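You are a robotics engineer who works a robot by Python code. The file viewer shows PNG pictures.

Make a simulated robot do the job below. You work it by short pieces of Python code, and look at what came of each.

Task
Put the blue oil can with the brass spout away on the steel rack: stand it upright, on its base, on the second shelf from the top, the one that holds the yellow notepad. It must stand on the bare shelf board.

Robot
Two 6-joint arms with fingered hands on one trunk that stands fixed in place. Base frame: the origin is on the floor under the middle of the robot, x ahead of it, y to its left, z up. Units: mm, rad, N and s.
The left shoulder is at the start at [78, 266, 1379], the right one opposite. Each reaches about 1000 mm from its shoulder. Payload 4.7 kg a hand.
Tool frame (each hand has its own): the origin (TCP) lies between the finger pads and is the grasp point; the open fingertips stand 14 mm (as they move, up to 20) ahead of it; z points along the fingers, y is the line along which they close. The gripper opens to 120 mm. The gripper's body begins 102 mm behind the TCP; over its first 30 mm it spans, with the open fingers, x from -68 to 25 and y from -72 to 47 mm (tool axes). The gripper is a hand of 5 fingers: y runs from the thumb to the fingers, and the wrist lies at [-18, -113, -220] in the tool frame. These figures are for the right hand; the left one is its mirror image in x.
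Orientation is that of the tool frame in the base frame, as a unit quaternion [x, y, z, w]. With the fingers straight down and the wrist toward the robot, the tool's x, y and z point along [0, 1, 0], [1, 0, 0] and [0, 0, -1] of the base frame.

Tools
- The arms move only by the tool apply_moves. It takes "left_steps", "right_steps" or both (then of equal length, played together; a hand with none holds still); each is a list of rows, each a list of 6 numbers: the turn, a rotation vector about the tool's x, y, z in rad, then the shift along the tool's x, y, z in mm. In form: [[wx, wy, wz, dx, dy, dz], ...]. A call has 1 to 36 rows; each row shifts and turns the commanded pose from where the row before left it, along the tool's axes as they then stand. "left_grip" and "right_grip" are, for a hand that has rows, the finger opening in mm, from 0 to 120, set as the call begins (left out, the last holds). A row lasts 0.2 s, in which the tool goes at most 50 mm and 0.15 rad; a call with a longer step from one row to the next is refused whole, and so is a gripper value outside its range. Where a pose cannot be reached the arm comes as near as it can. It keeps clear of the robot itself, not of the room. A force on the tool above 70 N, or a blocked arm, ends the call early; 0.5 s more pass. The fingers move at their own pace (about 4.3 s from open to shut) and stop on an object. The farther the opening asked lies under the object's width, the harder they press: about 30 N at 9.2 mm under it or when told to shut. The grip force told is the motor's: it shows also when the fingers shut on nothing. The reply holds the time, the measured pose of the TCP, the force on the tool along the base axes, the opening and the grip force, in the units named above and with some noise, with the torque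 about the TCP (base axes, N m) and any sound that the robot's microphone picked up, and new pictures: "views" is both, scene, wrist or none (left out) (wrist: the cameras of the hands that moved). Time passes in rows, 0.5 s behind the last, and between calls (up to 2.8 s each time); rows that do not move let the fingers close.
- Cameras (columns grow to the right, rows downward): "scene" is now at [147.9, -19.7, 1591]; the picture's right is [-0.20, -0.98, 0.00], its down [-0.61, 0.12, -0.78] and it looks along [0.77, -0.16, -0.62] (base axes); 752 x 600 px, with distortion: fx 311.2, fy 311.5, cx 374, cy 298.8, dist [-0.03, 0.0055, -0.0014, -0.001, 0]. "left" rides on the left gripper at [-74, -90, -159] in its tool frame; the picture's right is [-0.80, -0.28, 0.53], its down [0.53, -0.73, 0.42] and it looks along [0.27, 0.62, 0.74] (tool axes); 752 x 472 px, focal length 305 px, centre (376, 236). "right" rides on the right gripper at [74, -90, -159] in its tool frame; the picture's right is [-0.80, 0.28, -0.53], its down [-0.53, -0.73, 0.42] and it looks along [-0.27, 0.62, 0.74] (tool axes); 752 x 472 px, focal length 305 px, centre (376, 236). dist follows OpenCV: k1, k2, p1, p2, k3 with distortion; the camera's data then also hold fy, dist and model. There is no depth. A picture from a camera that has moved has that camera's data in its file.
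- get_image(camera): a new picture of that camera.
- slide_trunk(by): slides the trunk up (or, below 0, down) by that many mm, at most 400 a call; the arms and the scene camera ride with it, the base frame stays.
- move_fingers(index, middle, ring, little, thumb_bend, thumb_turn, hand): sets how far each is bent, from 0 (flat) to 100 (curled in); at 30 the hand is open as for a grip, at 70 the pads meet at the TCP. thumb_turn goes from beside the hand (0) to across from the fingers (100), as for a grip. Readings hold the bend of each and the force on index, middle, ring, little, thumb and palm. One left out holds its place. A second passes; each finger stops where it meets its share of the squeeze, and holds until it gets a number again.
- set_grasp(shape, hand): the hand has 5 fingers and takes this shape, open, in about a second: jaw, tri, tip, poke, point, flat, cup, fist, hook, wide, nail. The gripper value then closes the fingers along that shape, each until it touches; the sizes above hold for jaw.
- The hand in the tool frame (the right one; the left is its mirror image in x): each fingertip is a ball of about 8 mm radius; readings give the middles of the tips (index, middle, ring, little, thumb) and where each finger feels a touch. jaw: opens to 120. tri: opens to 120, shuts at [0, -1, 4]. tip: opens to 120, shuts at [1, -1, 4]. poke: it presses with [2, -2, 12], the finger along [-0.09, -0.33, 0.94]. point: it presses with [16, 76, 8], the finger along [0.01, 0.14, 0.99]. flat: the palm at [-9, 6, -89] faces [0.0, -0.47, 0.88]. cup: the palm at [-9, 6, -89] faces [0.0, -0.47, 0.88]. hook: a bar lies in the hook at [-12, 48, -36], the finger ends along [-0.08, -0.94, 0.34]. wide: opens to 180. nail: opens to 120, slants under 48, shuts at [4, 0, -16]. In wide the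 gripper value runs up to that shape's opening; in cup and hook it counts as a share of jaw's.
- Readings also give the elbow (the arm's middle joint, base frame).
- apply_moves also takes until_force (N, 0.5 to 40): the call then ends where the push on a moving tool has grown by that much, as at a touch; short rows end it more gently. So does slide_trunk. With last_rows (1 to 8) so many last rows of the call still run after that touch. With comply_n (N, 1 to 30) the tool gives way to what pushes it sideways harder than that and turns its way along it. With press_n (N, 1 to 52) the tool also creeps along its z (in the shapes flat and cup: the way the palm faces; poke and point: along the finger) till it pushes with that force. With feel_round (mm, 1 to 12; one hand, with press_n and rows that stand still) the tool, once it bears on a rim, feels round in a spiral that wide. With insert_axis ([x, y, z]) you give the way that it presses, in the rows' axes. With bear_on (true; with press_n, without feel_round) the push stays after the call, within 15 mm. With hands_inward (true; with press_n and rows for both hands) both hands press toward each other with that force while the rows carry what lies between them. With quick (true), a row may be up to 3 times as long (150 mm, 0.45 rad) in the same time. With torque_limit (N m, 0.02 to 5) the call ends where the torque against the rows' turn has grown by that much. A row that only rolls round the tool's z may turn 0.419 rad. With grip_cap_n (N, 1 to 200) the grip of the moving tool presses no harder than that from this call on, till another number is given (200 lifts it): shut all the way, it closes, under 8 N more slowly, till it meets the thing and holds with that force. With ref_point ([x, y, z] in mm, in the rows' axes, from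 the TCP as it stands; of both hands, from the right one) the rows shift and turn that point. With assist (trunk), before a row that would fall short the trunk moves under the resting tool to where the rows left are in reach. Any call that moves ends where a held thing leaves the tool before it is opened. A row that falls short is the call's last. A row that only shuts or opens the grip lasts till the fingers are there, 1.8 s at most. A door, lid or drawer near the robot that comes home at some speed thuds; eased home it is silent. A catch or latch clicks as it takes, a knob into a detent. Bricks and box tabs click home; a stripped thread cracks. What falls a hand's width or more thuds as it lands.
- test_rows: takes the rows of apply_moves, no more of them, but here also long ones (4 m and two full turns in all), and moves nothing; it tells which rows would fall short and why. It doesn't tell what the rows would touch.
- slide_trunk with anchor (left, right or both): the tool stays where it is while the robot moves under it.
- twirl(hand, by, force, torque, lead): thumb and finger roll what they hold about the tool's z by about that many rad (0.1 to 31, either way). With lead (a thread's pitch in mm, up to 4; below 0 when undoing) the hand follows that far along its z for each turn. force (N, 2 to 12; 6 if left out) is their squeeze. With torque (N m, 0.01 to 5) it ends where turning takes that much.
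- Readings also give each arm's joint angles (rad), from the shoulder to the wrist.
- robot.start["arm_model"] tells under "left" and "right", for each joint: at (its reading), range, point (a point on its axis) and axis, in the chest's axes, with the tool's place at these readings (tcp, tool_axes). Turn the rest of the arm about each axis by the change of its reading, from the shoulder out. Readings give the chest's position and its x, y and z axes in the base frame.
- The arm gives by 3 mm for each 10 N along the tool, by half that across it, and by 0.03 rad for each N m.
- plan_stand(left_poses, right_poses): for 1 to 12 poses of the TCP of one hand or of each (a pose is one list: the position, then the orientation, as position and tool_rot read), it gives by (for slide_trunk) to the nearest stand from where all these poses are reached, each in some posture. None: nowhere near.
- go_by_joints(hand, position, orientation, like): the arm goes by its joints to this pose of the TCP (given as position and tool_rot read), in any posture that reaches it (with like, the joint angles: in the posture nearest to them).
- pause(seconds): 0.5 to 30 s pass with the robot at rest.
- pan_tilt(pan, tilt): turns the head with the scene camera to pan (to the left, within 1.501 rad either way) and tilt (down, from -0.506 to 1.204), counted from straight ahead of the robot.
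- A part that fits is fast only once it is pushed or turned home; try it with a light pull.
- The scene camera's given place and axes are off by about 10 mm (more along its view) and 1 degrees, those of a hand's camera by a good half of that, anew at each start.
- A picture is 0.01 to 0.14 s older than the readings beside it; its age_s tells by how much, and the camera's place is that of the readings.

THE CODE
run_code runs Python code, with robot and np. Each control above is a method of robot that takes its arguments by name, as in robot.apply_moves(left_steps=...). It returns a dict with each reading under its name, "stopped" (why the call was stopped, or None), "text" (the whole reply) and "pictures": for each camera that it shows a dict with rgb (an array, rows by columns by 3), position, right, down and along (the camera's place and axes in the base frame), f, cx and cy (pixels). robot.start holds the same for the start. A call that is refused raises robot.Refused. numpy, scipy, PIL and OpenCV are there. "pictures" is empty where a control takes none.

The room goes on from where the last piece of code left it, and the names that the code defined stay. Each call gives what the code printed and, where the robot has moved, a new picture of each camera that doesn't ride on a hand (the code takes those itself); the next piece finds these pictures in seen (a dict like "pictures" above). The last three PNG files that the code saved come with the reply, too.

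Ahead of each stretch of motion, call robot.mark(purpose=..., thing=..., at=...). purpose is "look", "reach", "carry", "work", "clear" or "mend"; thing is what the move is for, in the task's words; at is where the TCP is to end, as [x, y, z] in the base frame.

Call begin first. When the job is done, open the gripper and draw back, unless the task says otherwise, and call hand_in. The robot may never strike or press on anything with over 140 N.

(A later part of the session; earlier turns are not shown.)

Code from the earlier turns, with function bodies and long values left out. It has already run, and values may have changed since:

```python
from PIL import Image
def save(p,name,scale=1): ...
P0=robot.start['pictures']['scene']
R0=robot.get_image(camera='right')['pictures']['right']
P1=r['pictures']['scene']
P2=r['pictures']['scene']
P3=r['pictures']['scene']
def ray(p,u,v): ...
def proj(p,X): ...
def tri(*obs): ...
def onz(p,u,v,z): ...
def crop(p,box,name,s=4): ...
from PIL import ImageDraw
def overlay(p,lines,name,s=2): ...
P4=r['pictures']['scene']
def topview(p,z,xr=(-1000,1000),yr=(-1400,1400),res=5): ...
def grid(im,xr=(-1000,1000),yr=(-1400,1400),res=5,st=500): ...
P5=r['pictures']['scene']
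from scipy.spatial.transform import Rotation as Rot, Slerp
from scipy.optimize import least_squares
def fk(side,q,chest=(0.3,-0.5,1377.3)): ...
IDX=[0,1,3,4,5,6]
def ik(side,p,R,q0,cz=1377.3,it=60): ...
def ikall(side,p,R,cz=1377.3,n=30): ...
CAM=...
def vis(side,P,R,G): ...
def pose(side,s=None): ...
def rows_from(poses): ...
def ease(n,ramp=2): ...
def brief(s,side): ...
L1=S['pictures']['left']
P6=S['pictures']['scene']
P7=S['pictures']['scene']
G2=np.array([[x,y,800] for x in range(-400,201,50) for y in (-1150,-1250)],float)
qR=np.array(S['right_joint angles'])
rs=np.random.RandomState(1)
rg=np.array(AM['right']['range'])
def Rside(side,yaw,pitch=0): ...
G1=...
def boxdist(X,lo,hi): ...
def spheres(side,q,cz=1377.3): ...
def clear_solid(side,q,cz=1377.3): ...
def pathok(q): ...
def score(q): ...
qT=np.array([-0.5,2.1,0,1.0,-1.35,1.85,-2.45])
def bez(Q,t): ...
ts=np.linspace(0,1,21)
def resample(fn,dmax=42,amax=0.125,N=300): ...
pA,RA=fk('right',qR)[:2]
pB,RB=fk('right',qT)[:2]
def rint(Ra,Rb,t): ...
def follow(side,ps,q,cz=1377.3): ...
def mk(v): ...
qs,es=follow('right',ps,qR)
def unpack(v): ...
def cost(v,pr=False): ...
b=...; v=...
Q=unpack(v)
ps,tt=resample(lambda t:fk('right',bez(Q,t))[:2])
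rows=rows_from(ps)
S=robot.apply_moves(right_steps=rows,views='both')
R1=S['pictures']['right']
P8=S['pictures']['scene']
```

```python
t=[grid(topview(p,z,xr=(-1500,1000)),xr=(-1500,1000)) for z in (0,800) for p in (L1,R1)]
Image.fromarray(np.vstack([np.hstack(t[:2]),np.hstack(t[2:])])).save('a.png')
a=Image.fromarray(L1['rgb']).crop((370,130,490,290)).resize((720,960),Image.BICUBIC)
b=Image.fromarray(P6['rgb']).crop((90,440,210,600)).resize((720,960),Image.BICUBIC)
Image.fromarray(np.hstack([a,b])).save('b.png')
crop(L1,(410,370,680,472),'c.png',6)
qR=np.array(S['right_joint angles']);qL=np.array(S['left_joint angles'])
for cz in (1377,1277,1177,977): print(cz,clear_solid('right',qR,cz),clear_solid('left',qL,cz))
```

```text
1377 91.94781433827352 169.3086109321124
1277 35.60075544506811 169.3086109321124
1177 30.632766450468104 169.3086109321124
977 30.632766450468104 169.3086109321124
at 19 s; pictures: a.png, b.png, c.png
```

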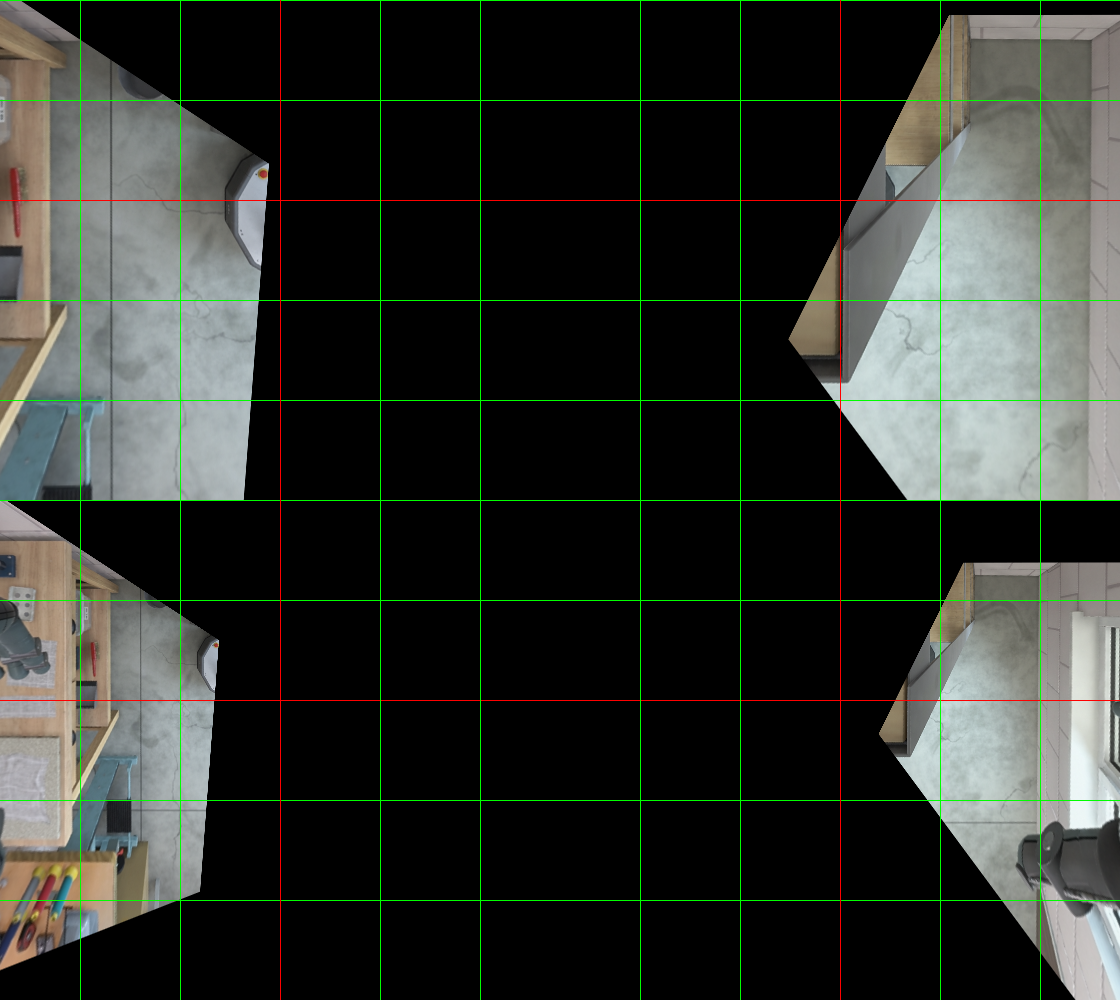

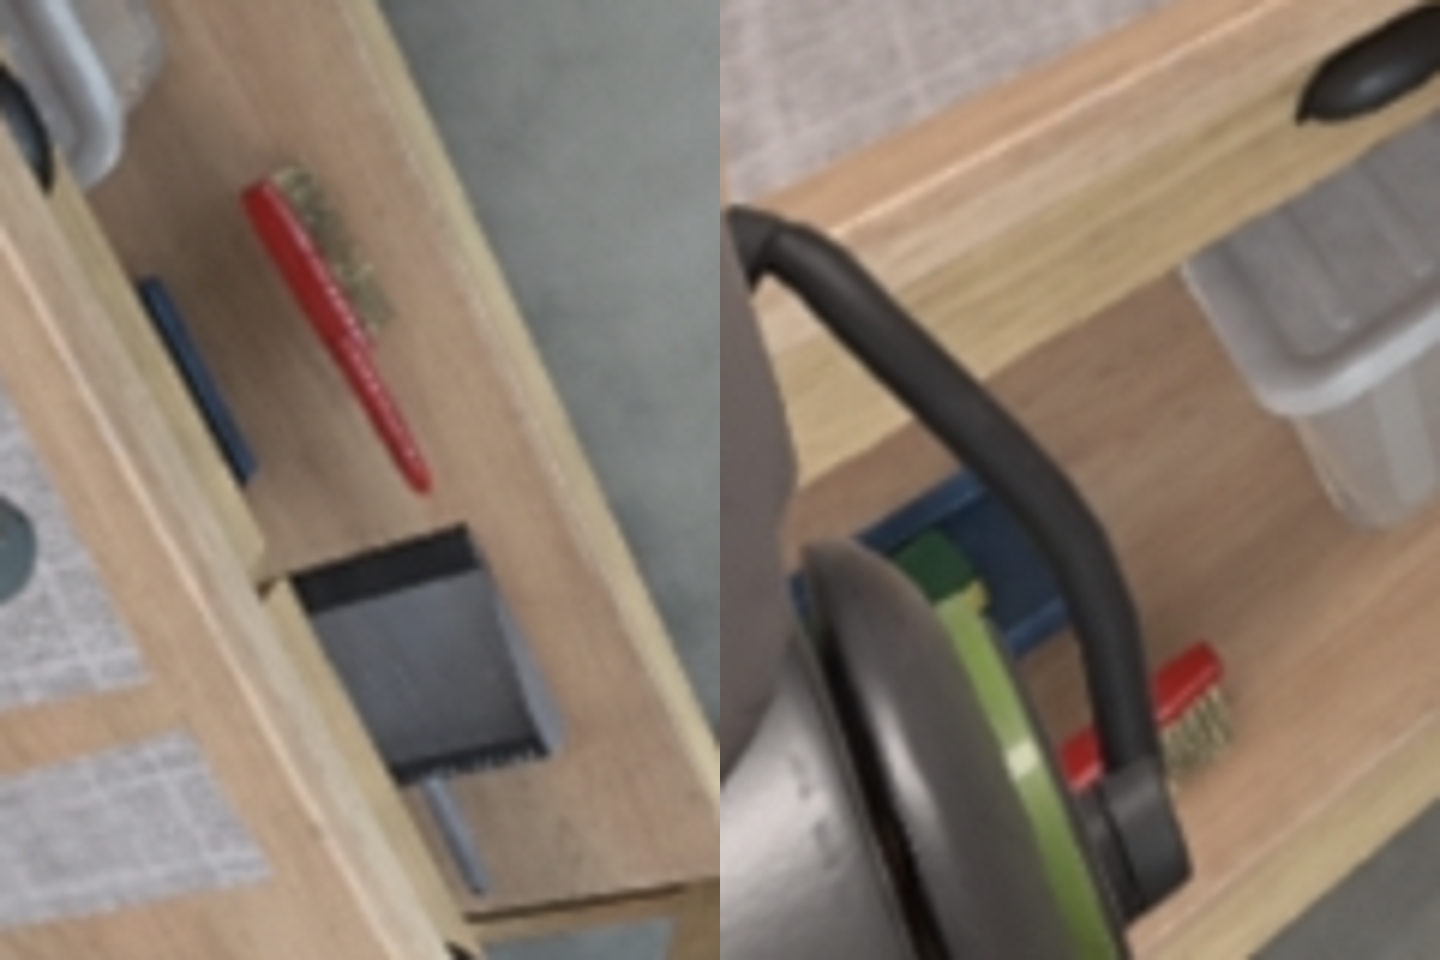

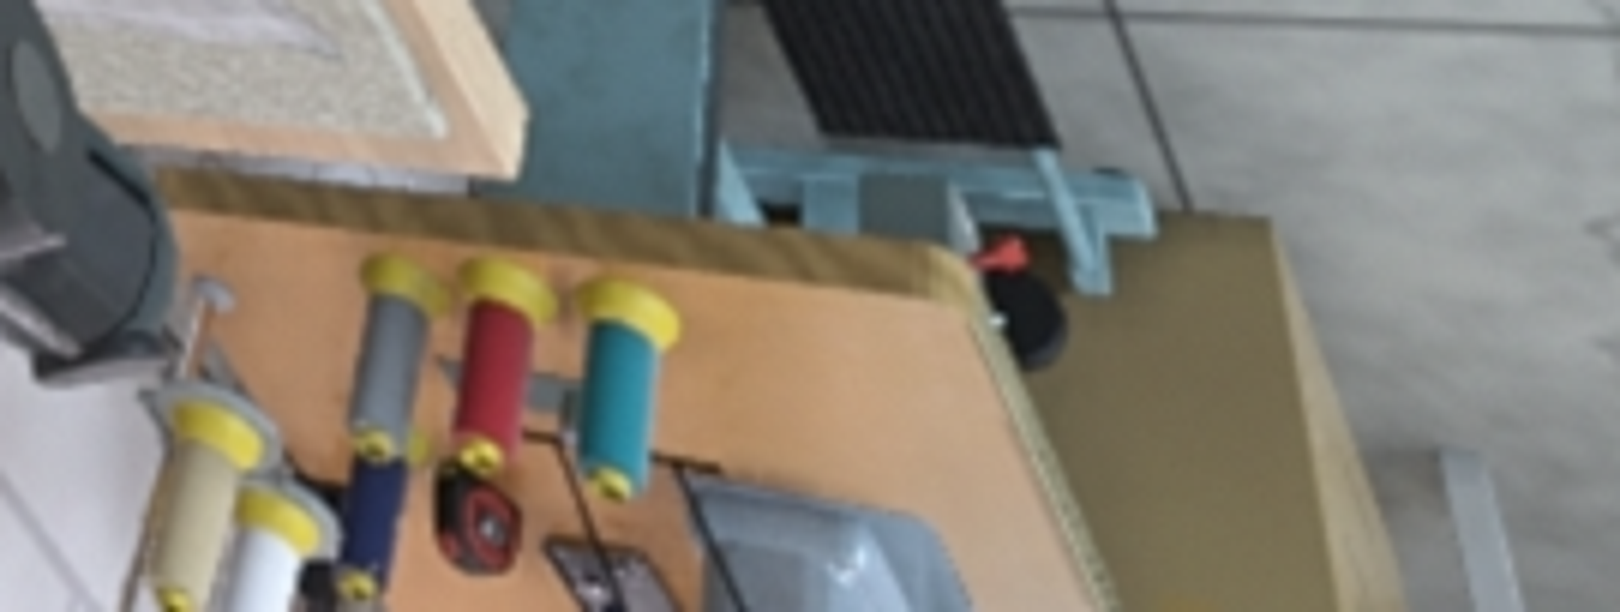

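```python
print(R1['position'])
print('post top outer',tri((R1,115,449),(P8,554,139)))
print('post top side end',onz(R1,22,355,1603),onz(R1,115,449,1603),onz(R1,85,438,1598))
print('post foot',onz(R1,128,161,0))
C=spheres('right',qR);C2=C.copy();C2[:,2]=1000
print(np.c_[C.round(),(boxdist(C2[:,:3],(352,-635,0),(790,350,1603))-C[:,3]).round()])
crop(P8,(490,0,700,200),'a.png',5)
```

```text
[ 422.6 -695.1 1696.1]
post top outer (array([ 354.6, -657.5, 1600.3]), [np.float64(6.1), np.float64(6.1)])
post top side end [ 385.4 -658.1 1603. ] [ 349.4 -659.3 1603. ] [ 354.  -654.4 1598. ]
post foot [ 363.3 -654.5    0. ]
[[ 328. -826. 1523.   10.  183.]
 [ 302. -850. 1542.   10.  211.]
 [ 301. -863. 1567.   10.  223.]
 [ 277. -720. 1592.   12.  101.]
 [ 350. -838. 1547.   12.  191.]
 [ 320. -868. 1581.   12.  223.]
 [ 372. -830. 1590.   15.  180.]
 [ 333. -861. 1624.   15.  212.]
 [ 320. -747. 1631.   20.   97.]
 [ 370. -795. 1645.   25.  135.]
 [ 336. -824. 1669.   25.  164.]
 [ 355. -778. 1699.   40.  103.]
 [ 364. -756. 1744.   42.   79.]
 [ 420. -692. 1705.   28.   29.]
 [ 378. -739. 1794.   48.   56.]
 [ 123. -573. 1672.   60.  169.]
 [ 174. -606. 1696.   58.  120.]
 [ 225. -639. 1721.   55.   72.]
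 [ 276. -672. 1745.   53.   32.]
 [ 327. -705. 1770.   50.   24.]
 [ 378. -738. 1794.   48.   55.]
 [  77. -328. 1437.   65.  210.]
 [  89. -390. 1496.   65.  198.]
 [ 100. -451. 1554.   65.  187.]
 [ 112. -512. 1613.   65.  175.]
 [ 123. -573. 1672.   65.  164.]]
at 19 s; pictures: a.png
```

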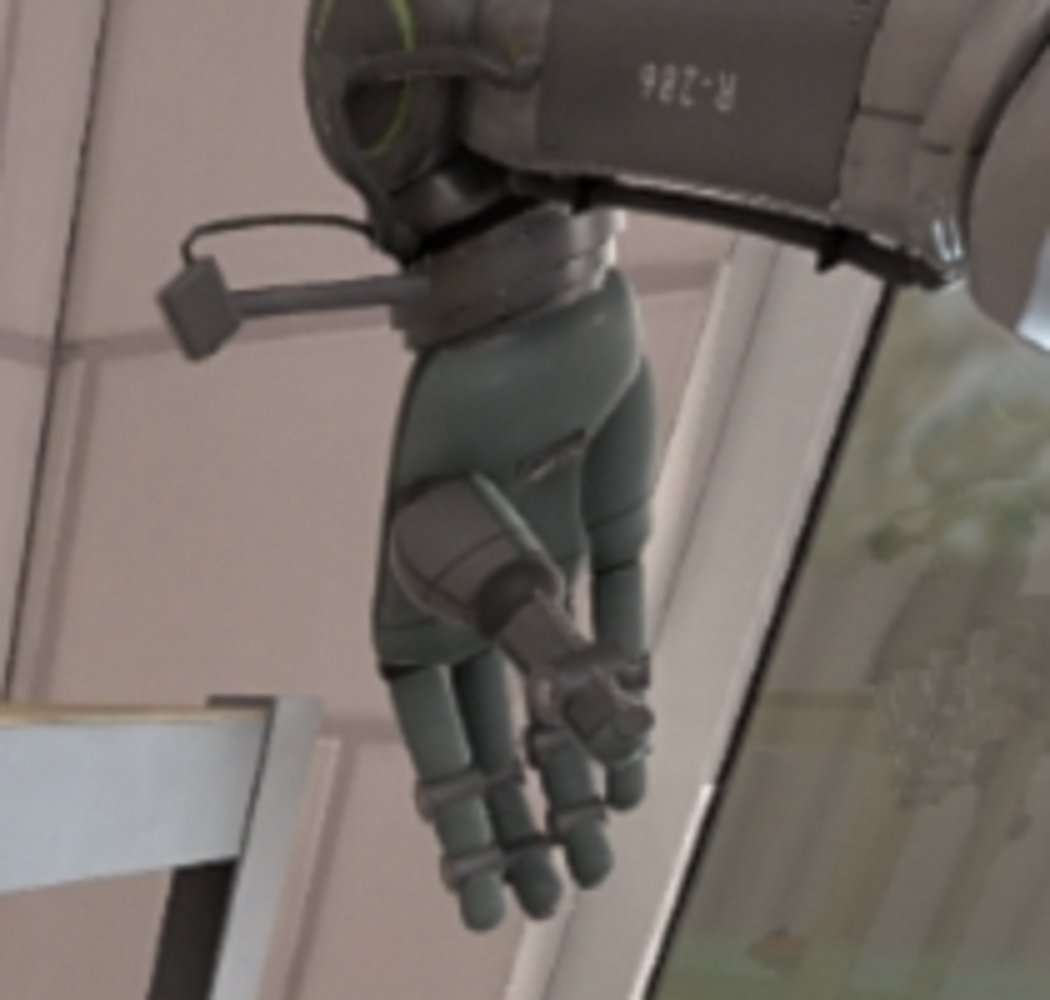

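```python
def clear_solid(side,q,cz=1377.3):
    C=spheres(side,q,cz)
    return min((boxdist(C[:,:3],(347,-660,0),(800,350,1603))-C[:,3]).min(),(C[:,1]+1130-C[:,3]).min())
for q in ([-0.3,2.1,0,0.85,-1.3,1.8,-2.7],[-0.4,2.1,0,0.9,-1.3,1.8,-2.7],[-0.3,2.2,0,0.85,-1.3,1.8,-2.7],[-0.5,2.0,0,1.0,-1.3,1.7,-2.6]):
    P,R,pts,_=fk('right',q);print(q,P.round(),pts[5].round(),[round(clear_solid('right',q,cz)) for cz in (1377,1177,977,577)],[round(clear_solid('right',qR+(np.array(q)-qR)*t)) for t in (0,.25,.5,.75)])
for y in (-550,-300,0):
  for yaw in (0.3,0.7):
    for q in ikall('right',[700,y,910],Rside('right',yaw),1030,n=14):
        P,R,pts,_=fk('right',q,(0,0,1030));print(y,yaw,q,'elb',pts[3].round(),'wr',pts[5].round())
```

```text
[-0.3, 2.1, 0, 0.85, -1.3, 1.8, -2.7] [ 280. -861. 1399.] [ 351. -867. 1637.] [93, 93, 93, 93] [76, 67, 74, 77]
[-0.4, 2.1, 0, 0.9, -1.3, 1.8, -2.7] [ 265. -858. 1372.] [ 364. -867. 1600.] [87, 87, 87, 87] [76, 59, 61, 66]
[-0.3, 2.2, 0, 0.85, -1.3, 1.8, -2.7] [ 297. -850. 1453.] [ 370. -831. 1690.] [72, 59, 59, 59] [76, 69, 72, 72]
[-0.5, 2.0, 0, 1.0, -1.3, 1.7, -2.6] [ 243. -863. 1278.] [ 350. -884. 1501.] [110, 110, 110, 110] [76, 53, 53, 79]
-550 0.3 [ 0.17  0.92  0.    1.99 -0.16 -0.83  2.59] elb [ 163. -602.  781.] wr [ 456. -506.  892.]
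-550 0.7 [ 0.11  1.1   0.    1.77  0.44 -0.26  2.25] elb [ 137. -645.  841.] wr [ 458. -605.  892.]
-550 0.7 [ 0.11  1.1   0.    1.77 -2.71  0.26 -0.9 ] elb [ 137. -645.  841.] wr [ 458. -605.  892.]
-300 0.3 [ 0.35  0.1   0.    2.21  2.67  1.08 -1.21] elb [ 249. -298.  641.] wr [ 456. -256.  892.]
-300 0.3 [ 0.35  0.1   0.    2.21 -0.47 -1.08  1.93] elb [ 249. -298.  641.] wr [ 456. -256.  892.]
-300 0.7 [ 0.3   0.46  0.    2.17  0.13 -0.88  1.95] elb [ 230. -448.  676.] wr [ 458. -355.  892.]
at 19 s; pictures: none, as the robot has not moved
```

```python
qT=np.array([-0.3,2.1,0,0.85,-1.3,1.8,-2.7])
ps,tt=resample(lambda t:fk('right',qR+(qT-qR)*t)[:2]);rows=rows_from(ps)
robot.mark(purpose="look",thing="blue oil can",at=(ps[-1][0]-[0,0,350]).round().tolist())
S=robot.apply_moves(right_steps=rows);brief(S,'right')
qR=np.array(S['right_joint angles'])
assert S['stopped'] is None and clear_solid('right',qR,1000)>70
S=robot.slide_trunk(by=-350);brief(S,'right')
S=robot.pan_tilt(pan=-0.15,tilt=0.6)
P9=S['pictures']['scene'];save(P9,'s.png',2)
```

```text
stopped: None t 21.9 chest [3.9, -1.2, 1376.5]
  position [284.2, -862.0, 1397.2]
  tool_rot [0.936, 0.123, -0.21, -0.256]
  force [0.4, 0.0, 0.4]
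  torque [-0.01, 0.0, 0.0]
  grip_width 119.5
  grasp_force 0.0
  finger forces [0.0, 0.1, 0.1, 0.1, 0.1, 0.1]
  joint angles [-0.29, 2.098, 0.0, 0.85, -1.306, 1.805, -2.7]
  elbow [119.5, -638.7, 1579.1]
 * right joints allow a turn about the tool's z of [1.047, -0.349]
stopped: None t 27.0 chest [2.4, -0.0, 1027.2]
  position [284.3, -860.2, 1049.0]
  tool_rot [0.935, 0.124, -0.211, -0.258]
  force [0.2, 0.1, 0.0]
  torque [-0.03, -0.04, 0.0]
  grip_width 119.5
  grasp_force 0.0
  finger forces [0.0, 0.0, 0.0, 0.0, 0.1, 0.0]
  joint angles [-0.284, 2.096, 0.0, 0.855, -1.309, 1.806, -2.697]
  elbow [121.6, -638.6, 1229.7]
at 28 s; pictures: scene, s.png
```

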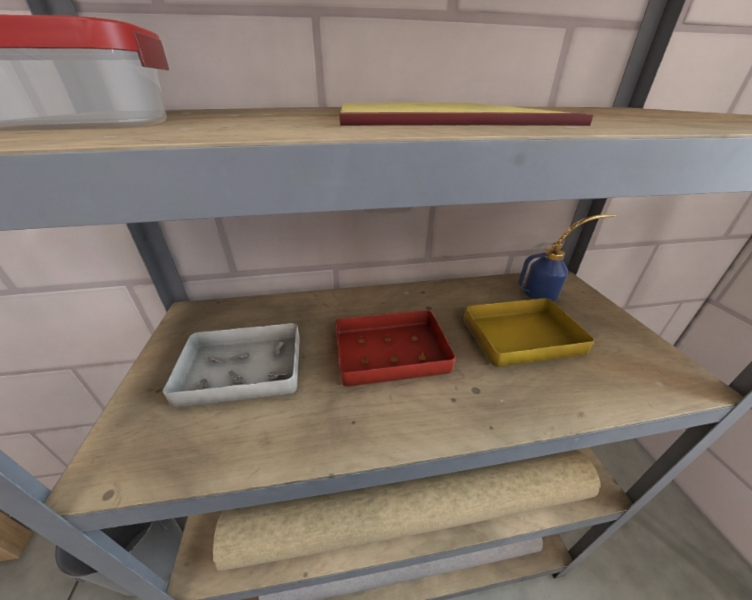

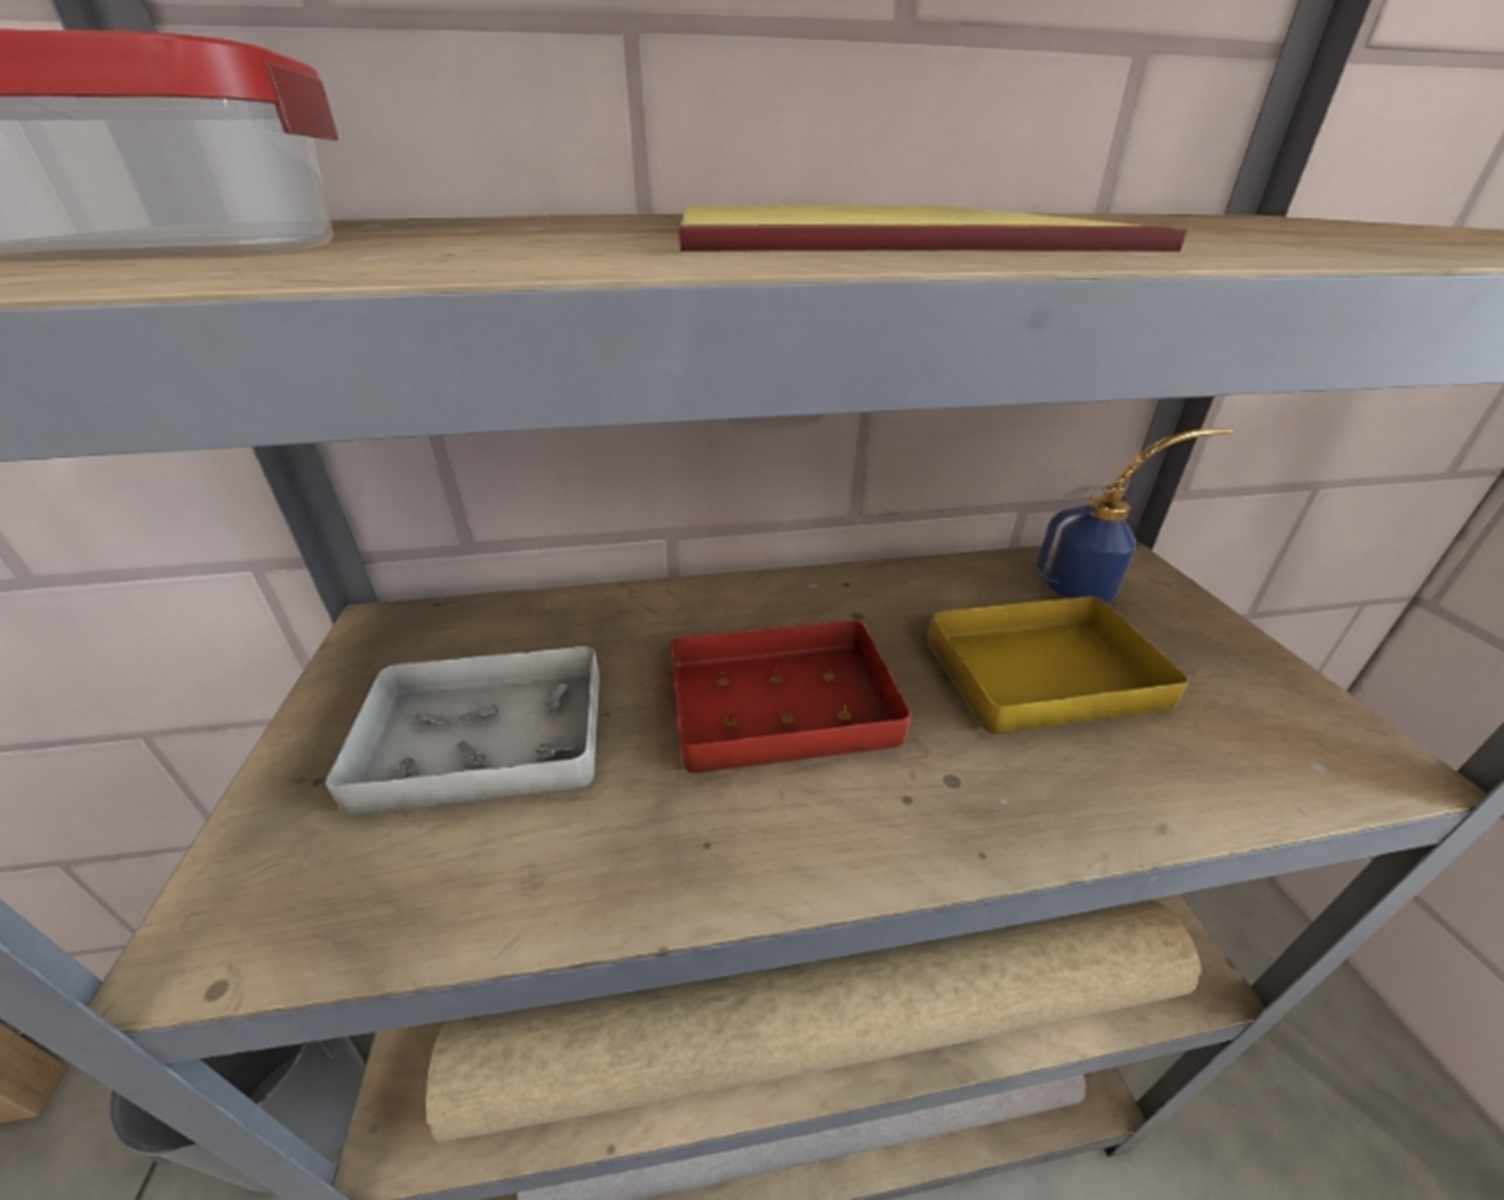

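```python
def avg(cam,n=5):
    ps_=[robot.get_image(camera=cam)['pictures'][cam] for _ in range(n)]
    p=dict(ps_[-1]);p['rgb']=np.mean([a['rgb'] for a in ps_],0).round().astype(np.uint8)
    for k in ('position','right','down','along'): p[k]=np.mean([a[k] for a in ps_],0)
    return p
P9=avg('scene');R2=avg('right',2);save(R2,'r.png',1)
print({k:v for k,v in P9.items() if k!='rgb'})
crop(P9,(500,200,630,320),'a.png',10)
crop(P9,(440,260,752,460),'b.png',5)
print('spot',tri((P0,433.5,460),(P9,476,390.5),(P4,519,350),(R0,222.5,281),(P7,331,534),(P2,215.5,525.5)))
```

```text
{'position': array([ 152.3,  -15.8, 1247.8]), 'right': array([-0.15, -0.99, -0.  ]), 'down': array([-0.56,  0.08, -0.82]), 'along': array([ 0.81, -0.12, -0.57]), 'f': 311.2, 'cx': 374.0, 'cy': 298.8, 'fy': 311.5, 'dist': array([-0.03,  0.01, -0.  , -0.  ,  0.  ]), 'model': 'radial', 'age_s': 0.049}
spot (array([ 447.8, -223.1,  844.2]), [np.float64(2.1), np.float64(3.0), np.float64(1.5), np.float64(6.0), np.float64(3.4), np.float64(6.5)])
at 28 s; pictures: r.png, a.png, b.png
```

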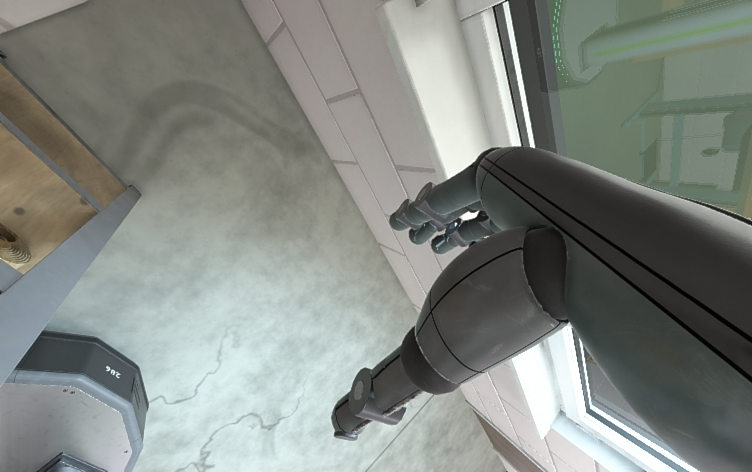

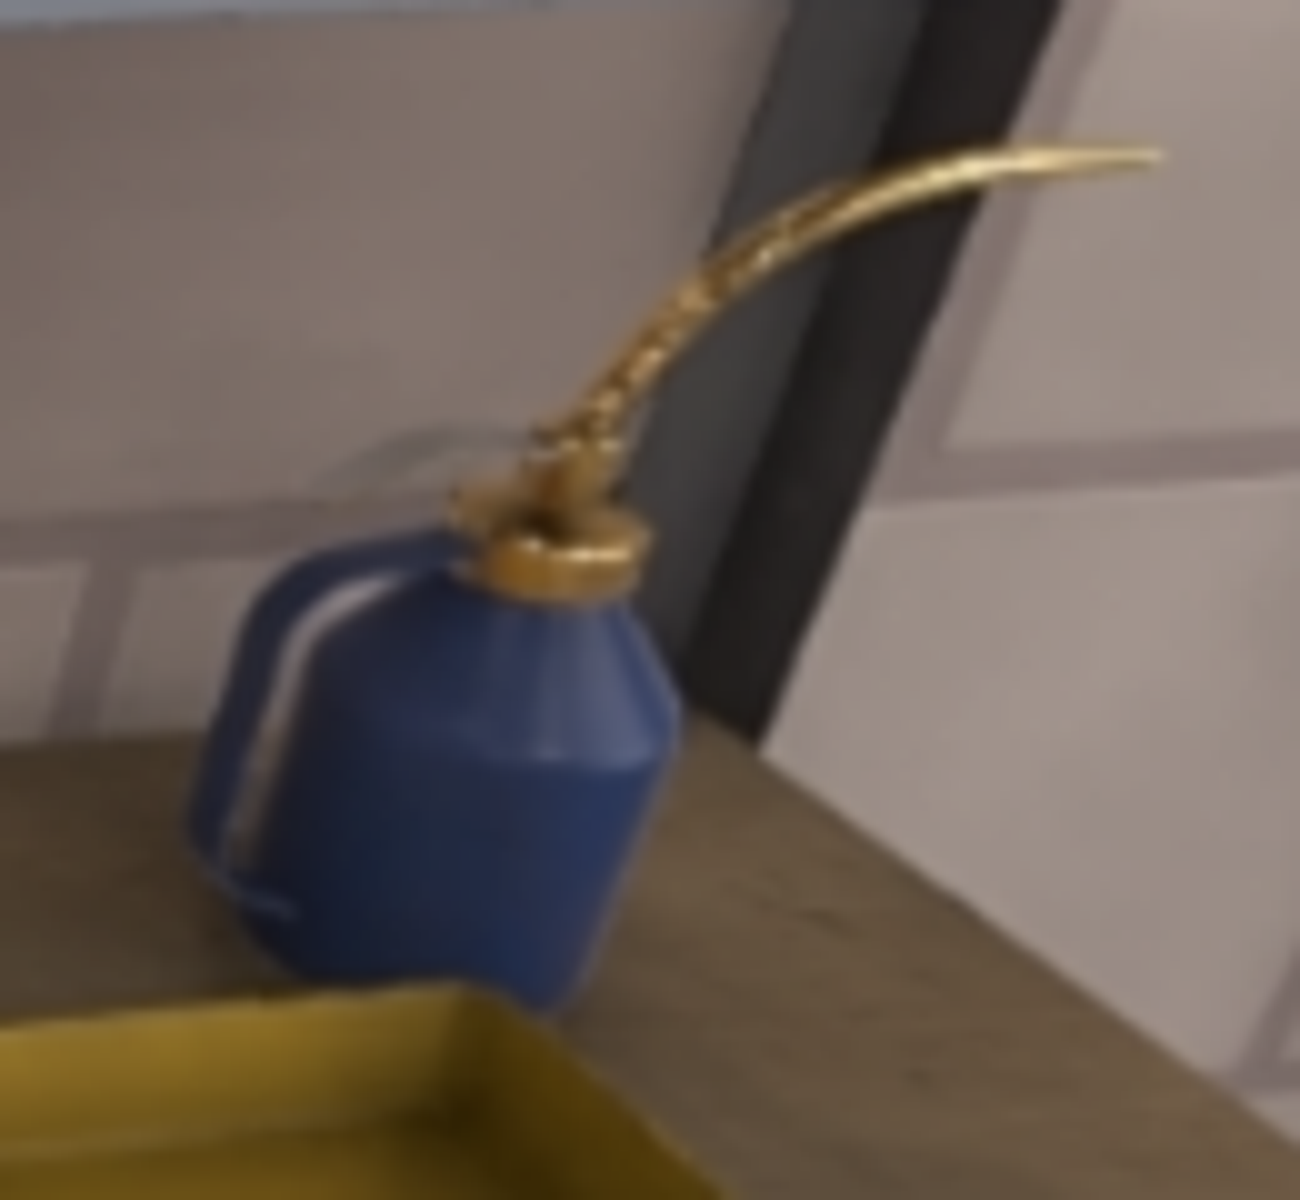

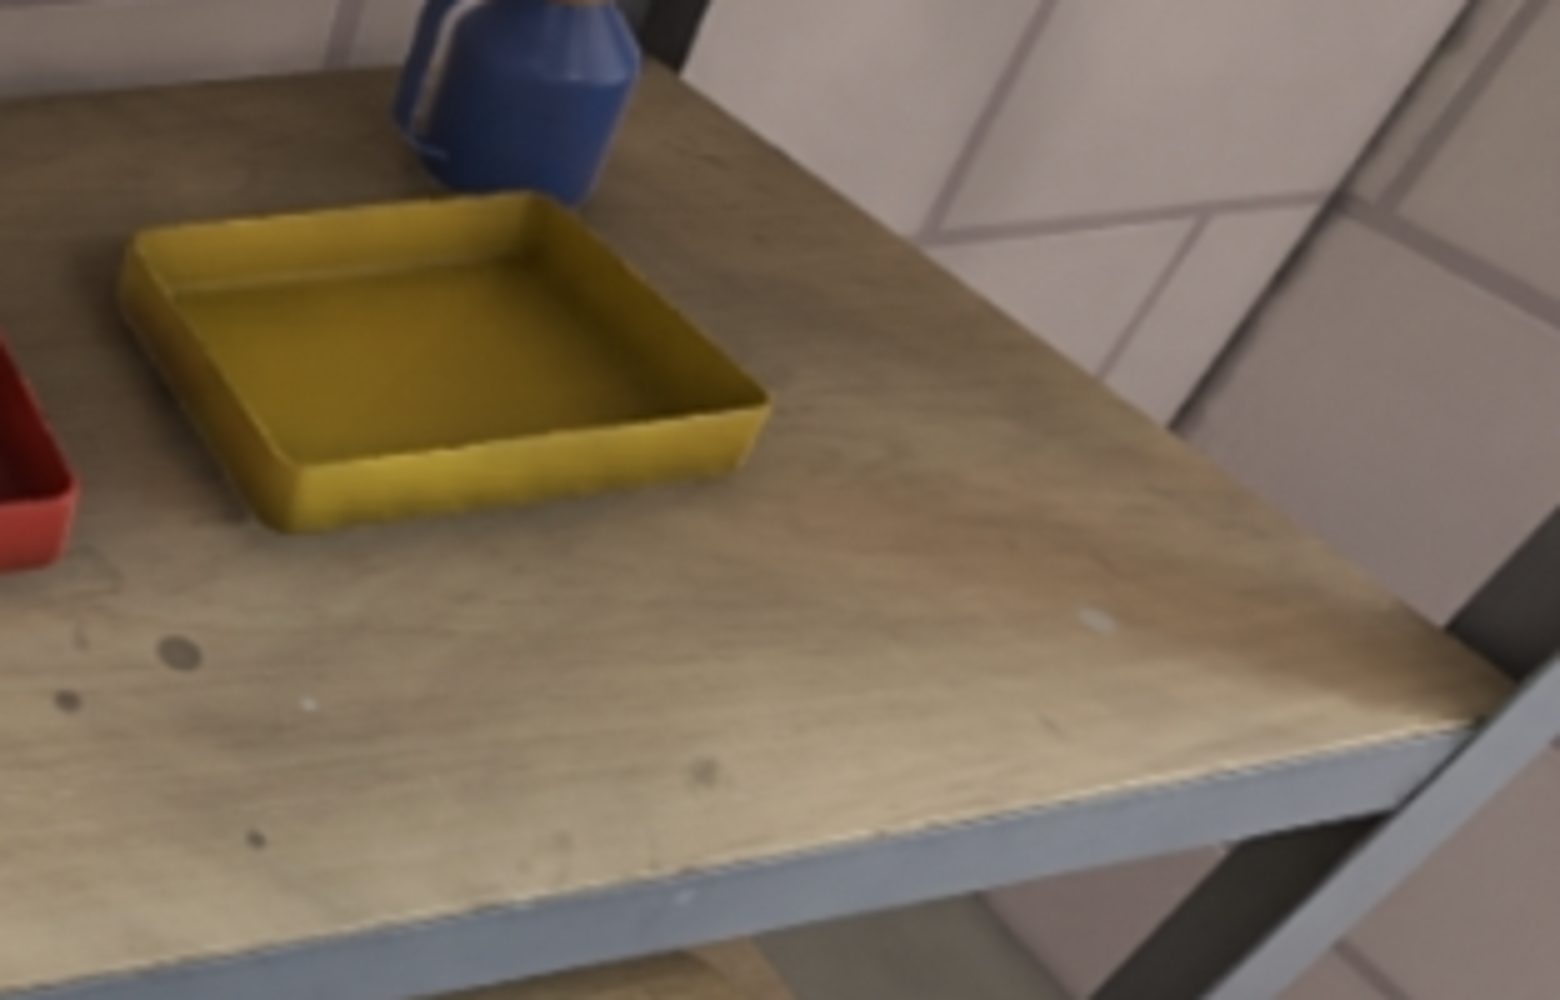

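```python
from scipy.ndimage import gaussian_filter
def refine(p,u,v,sg):
    g=p['rgb'].astype(float);g=g[...,2] if sg>0 else g.mean(2)
    d=sg*(gaussian_filter(g,1.8)-gaussian_filter(g,5))
    u0,v0=int(round(u)),int(round(v));w=d[v0-3:v0+4,u0-3:u0+4];j,i=np.unravel_index(w.argmax(),w.shape);u0+=i-3;v0+=j-3
    f=lambda a,b,c:0.5*(a-c)/(a-2*b+c)
    uu,vv=u0+f(*d[v0,u0-1:u0+2]),v0+f(*d[v0-1:v0+2,u0])
    return (uu,vv) if np.hypot(uu-u,vv-v)<2.5 else (u,v)
F=[(2,1,[(P0,288,311.5),(P3,291.5,549),(P4,460.5,140),(P5,595,472),(R0,162,49),(P7,91,445)]),
(2,1,[(P0,266,318),(P3,265,559),(P4,437,139),(P5,566,464),(R0,134,35),(P7,56.5,467)]),
(2,1,[(P0,257,390.5),(P4,408,204),(P5,534,545),(R0,36,72),(P1,695.5,496.5),(P7,49.5,582)]),
(2,1,[(P0,469,374),(P4,631,286),(R0,240,222),(P2,148,438),(P7,326,434)]),
(2,1,[(P0,625,326),(P2,259.5,292),(P3,724,588),(R0,411.5,304),(P7,441,339)]),
(2,1,[(P0,226,418),(P4,375.5,215.5),(P5,493,549),(P1,639,474.5)]),
(2,1,[(P0,226,296),(P3,225,520.5),(P4,405,101),(P5,527.5,413)]),
(3,-1,[(P0,433.5,460),(P9,476,390.5),(P4,519,350),(R0,222.5,281),(P7,331,534),(P2,215.5,525.5)]),
(3,-1,[(P0,418,469),(P9,453.5,400),(P4,501,349),(R0,203,276),(P7,317.5,554),(P2,206.5,551)]),
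(3,1,[(P0,558,448),(P9,659,384),(P4,654,410),(R0,322,351),(P7,436,459.5)]),
(3,-1,[(P0,200,556.5),(P9,108.5,495),(P4,312.5,315)]),
(3,-1,[(P0,351,491.5),(P9,353.5,422.5),(P4,435.5,333.5),(R0,132.5,246)])]
F=[(s,[(p,)+tuple(refine(p,u,v,sg)) for p,u,v in o]) for s,sg,o in F]
def corr(p,c):
    M=np.array([p['right'],p['down'],p['along']]).T;U,_,Vt=np.linalg.svd(M);M=U@Vt
    q=dict(p);q['position']=np.array(p['position'])+M@c[:3];M=M@Rot.from_rotvec(c[3:]*np.pi/180).as_matrix()
    q['right'],q['down'],q['along']=M.T;return q
isS=lambda p:p['rgb'].shape[0]==600
def resid(v):
    cs,cr,z=v[:6],v[6:12],v[12:14];X=v[14:].reshape(-1,2);out=[cs/[7,7,12,.7,.7,.7],cr/[4,4,6,.4,.4,.4]]
    for (s,o),x in zip(F,X):
        for p,u,vv in o: out.append((proj(corr(p,cs if isS(p) else cr),np.r_[x,z[s-2]])[0]-[u,vv])/0.5)
    return np.concatenate(out)
v0=np.r_[np.zeros(12),1218,844,np.concatenate([tri(*o)[0][:2] for s,o in F])]
sol=least_squares(resid,v0,loss='soft_l1');v=sol.x;sd=np.sqrt(np.diag(np.linalg.inv(sol.jac.T@sol.jac)))
print(v[:14],sd[:14],np.sqrt(np.mean(sol.fun[12:]**2))*0.5)
CS,CR=v[:6],v[6:12];Z2,Z3=v[12:14]
C_=lambda p:corr(p,CS if isS(p) else CR)
p9=C_(P9)
for n,uv in dict(BL=(172,302),BR=(568,270.5),FR=(735,405),FL=(68,516),trayFLb=(496,366),trayFRb=(588,354),canR=(557,299),canL=(524,293)).items(): print(n,onz(p9,*uv,Z3))
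for h in (30,35,40): print(h,[onz(p9,*uv,Z3+h) for uv in [(499,353),(593.5,340),(547,298),(466,306)]])
```

```text
[  -0.67    1.91    1.06    0.55    0.55    0.42   -3.39    2.25   -2.94    0.13    0.21   -0.21 1219.67  848.18] [0.55 0.7  0.56 0.06 0.06 0.03 2.41 1.62 1.74 0.12 0.19 0.1  1.82 1.62] 0.16223350050522242
BL [794.  345.9 848.2]
BR [ 781.7 -641.8  848.2]
FR [ 350.8 -614.3  848.2]
FL [351.7 306.  848.2]
trayFLb [ 492.9 -284.9  848.2]
trayFRb [ 491.4 -466.3  848.2]
canR [ 663.6 -524.7  848.2]
canL [ 699.6 -462.8  848.2]
30 [array([ 494.1, -283.8,  878.2]), array([ 495.6, -467.7,  878.2]), array([ 632.1, -467.2,  878.2]), array([ 632.9, -283.5,  878.2])]
35 [array([ 489.4, -280.1,  883.2]), array([ 491. , -461.6,  883.2]), array([ 625.5, -461.1,  883.2]), array([ 626.3, -279.8,  883.2])]
40 [array([ 484.8, -276.5,  888.2]), array([ 486.3, -455.4,  888.2]), array([ 619. , -454.9,  888.2]), array([ 619.8, -276.2,  888.2])]
at 28 s; pictures: none, as the robot has not moved
```

```python
def ov(p,lines,box,name,s=10,col=(255,0,0)):
    im=Image.fromarray(p['rgb']).crop(box);im=im.resize((im.width*s,im.height*s),Image.BICUBIC);im=im.point(lambda a:int(255*(a/255)**0.7));d=ImageDraw.Draw(im)
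    for L in lines:
        q=(proj(p,L)+0.5-box[:2])*s;d.line([tuple(a) for a in q],fill=col,width=1)
    im.save(name);return im
def circ(c,r,z): 
    a=np.linspace(0,2*np.pi,60);return np.c_[c[0]+r*np.cos(a),c[1]+r*np.sin(a),np.full(60,z)]
px=lambda a,b:(500+a/10-.5,200+b/10-.5)
def res_can(v):
    c=v[:2];r,h,hc,rc=v[2:];out=[]
    for uv in [(660,790),(630,865),(600,935),(290,730),(268,800),(250,860)]:
        o,w=ray(p9,*px(*uv));n=np.array([-w[1],w[0]]);n/=np.linalg.norm(n);out.append(abs(n@(c-o[:2]))-r)
    for uv in [(570,1005),(553,1017),(252,938),(275,965),(300,982)]: out.append(np.linalg.norm(onz_(p9,*px(*uv),Z3)[:2]-c)-r)
    for uv in [(400,725),(480,752),(560,766),(620,765),(660,750)]: out.append(np.linalg.norm(onz_(p9,*px(*uv),Z3+h)[:2]-c)-r)
    for uv in [(510,540),(560,553),(600,556),(640,545),(648,530)]: out.append(np.linalg.norm(onz_(p9,*px(*uv),Z3+hc)[:2]-c)-rc)
    return out
def onz_(p,u,v,z):
    o,w=ray(p,u,v);return (o+w*(z-o[2])/w[2])
so=least_squares(res_can,[685,-495,36,65,100,16]);print(so.x,np.array(so.fun))
cx,cy,rr,hh,hc,rc=so.x;cc=(cx,cy)
ov(p9,[circ(cc,rr,Z3),circ(cc,rr,Z3+hh),circ(cc,rc,Z3+hc),[[cx,cy,Z3],[cx,cy,Z3+200]]],(500,200,630,320),'a.png')
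def onplane(p,u,v,c,az):
    o,w=ray(p,u,v);d=np.array([np.cos(az),np.sin(az),0]);n=np.array([-d[1],d[0],0]);X=o+w*(n@(np.r_[c,0]-o))/(n@w);return np.array([d[:2]@(X[:2]-c),X[2]-Z3]).round()
for az in (-70,-90,-110,-130,-150):
    print(az,[onplane(p9,*px(*uv),cc,np.radians(az)) for uv in [(1165,155),(900,185),(700,300),(595,430),(310,485),(430,435),(280,610),(210,830),(280,905)]])
```

```text
[ 691.83 -500.34   37.89   68.73  108.49   18.33] [ 0.12  0.01 -0.46  0.22  0.25  0.08 -0.09  0.07 -0.71  0.18  0.24 -0.52 -0.48  0.54  0.85 -0.3   0.12  0.06  0.02 -0.5   0.29]
-70 [array([211., 155.]), array([ 92., 167.]), array([ 27., 153.]), array([  4., 128.]), array([-93., 137.]), array([-57., 140.]), array([-90., 109.]), array([-92.,  57.]), array([-57.,  27.])]
-90 [array([118., 183.]), array([ 55., 180.]), array([ 17., 157.]), array([  2., 129.]), array([-62., 121.]), array([-37., 131.]), array([-61.,  91.]), array([-62.,  36.]), array([-37.,  13.])]
-110 [array([ 89., 195.]), array([ 43., 186.]), array([ 13., 159.]), array([  2., 129.]), array([-52., 112.]), array([-31., 125.]), array([-50.,  82.]), array([-51.,  24.]), array([-30.,   6.])]
-130 [array([ 79., 204.]), array([ 39., 190.]), array([ 12., 161.]), array([  2., 130.]), array([-49., 105.]), array([-29., 121.]), array([-48.,  74.]), array([-48.,  15.]), array([-29.,   0.])]
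-150 [array([ 80., 211.]), array([ 40., 194.]), array([ 13., 162.]), array([  2., 130.]), array([-53.,  97.]), array([-31., 117.]), array([-51.,  66.]), array([-52.,   6.]), array([-31.,  -6.])]
at 28 s; pictures: a.png
```

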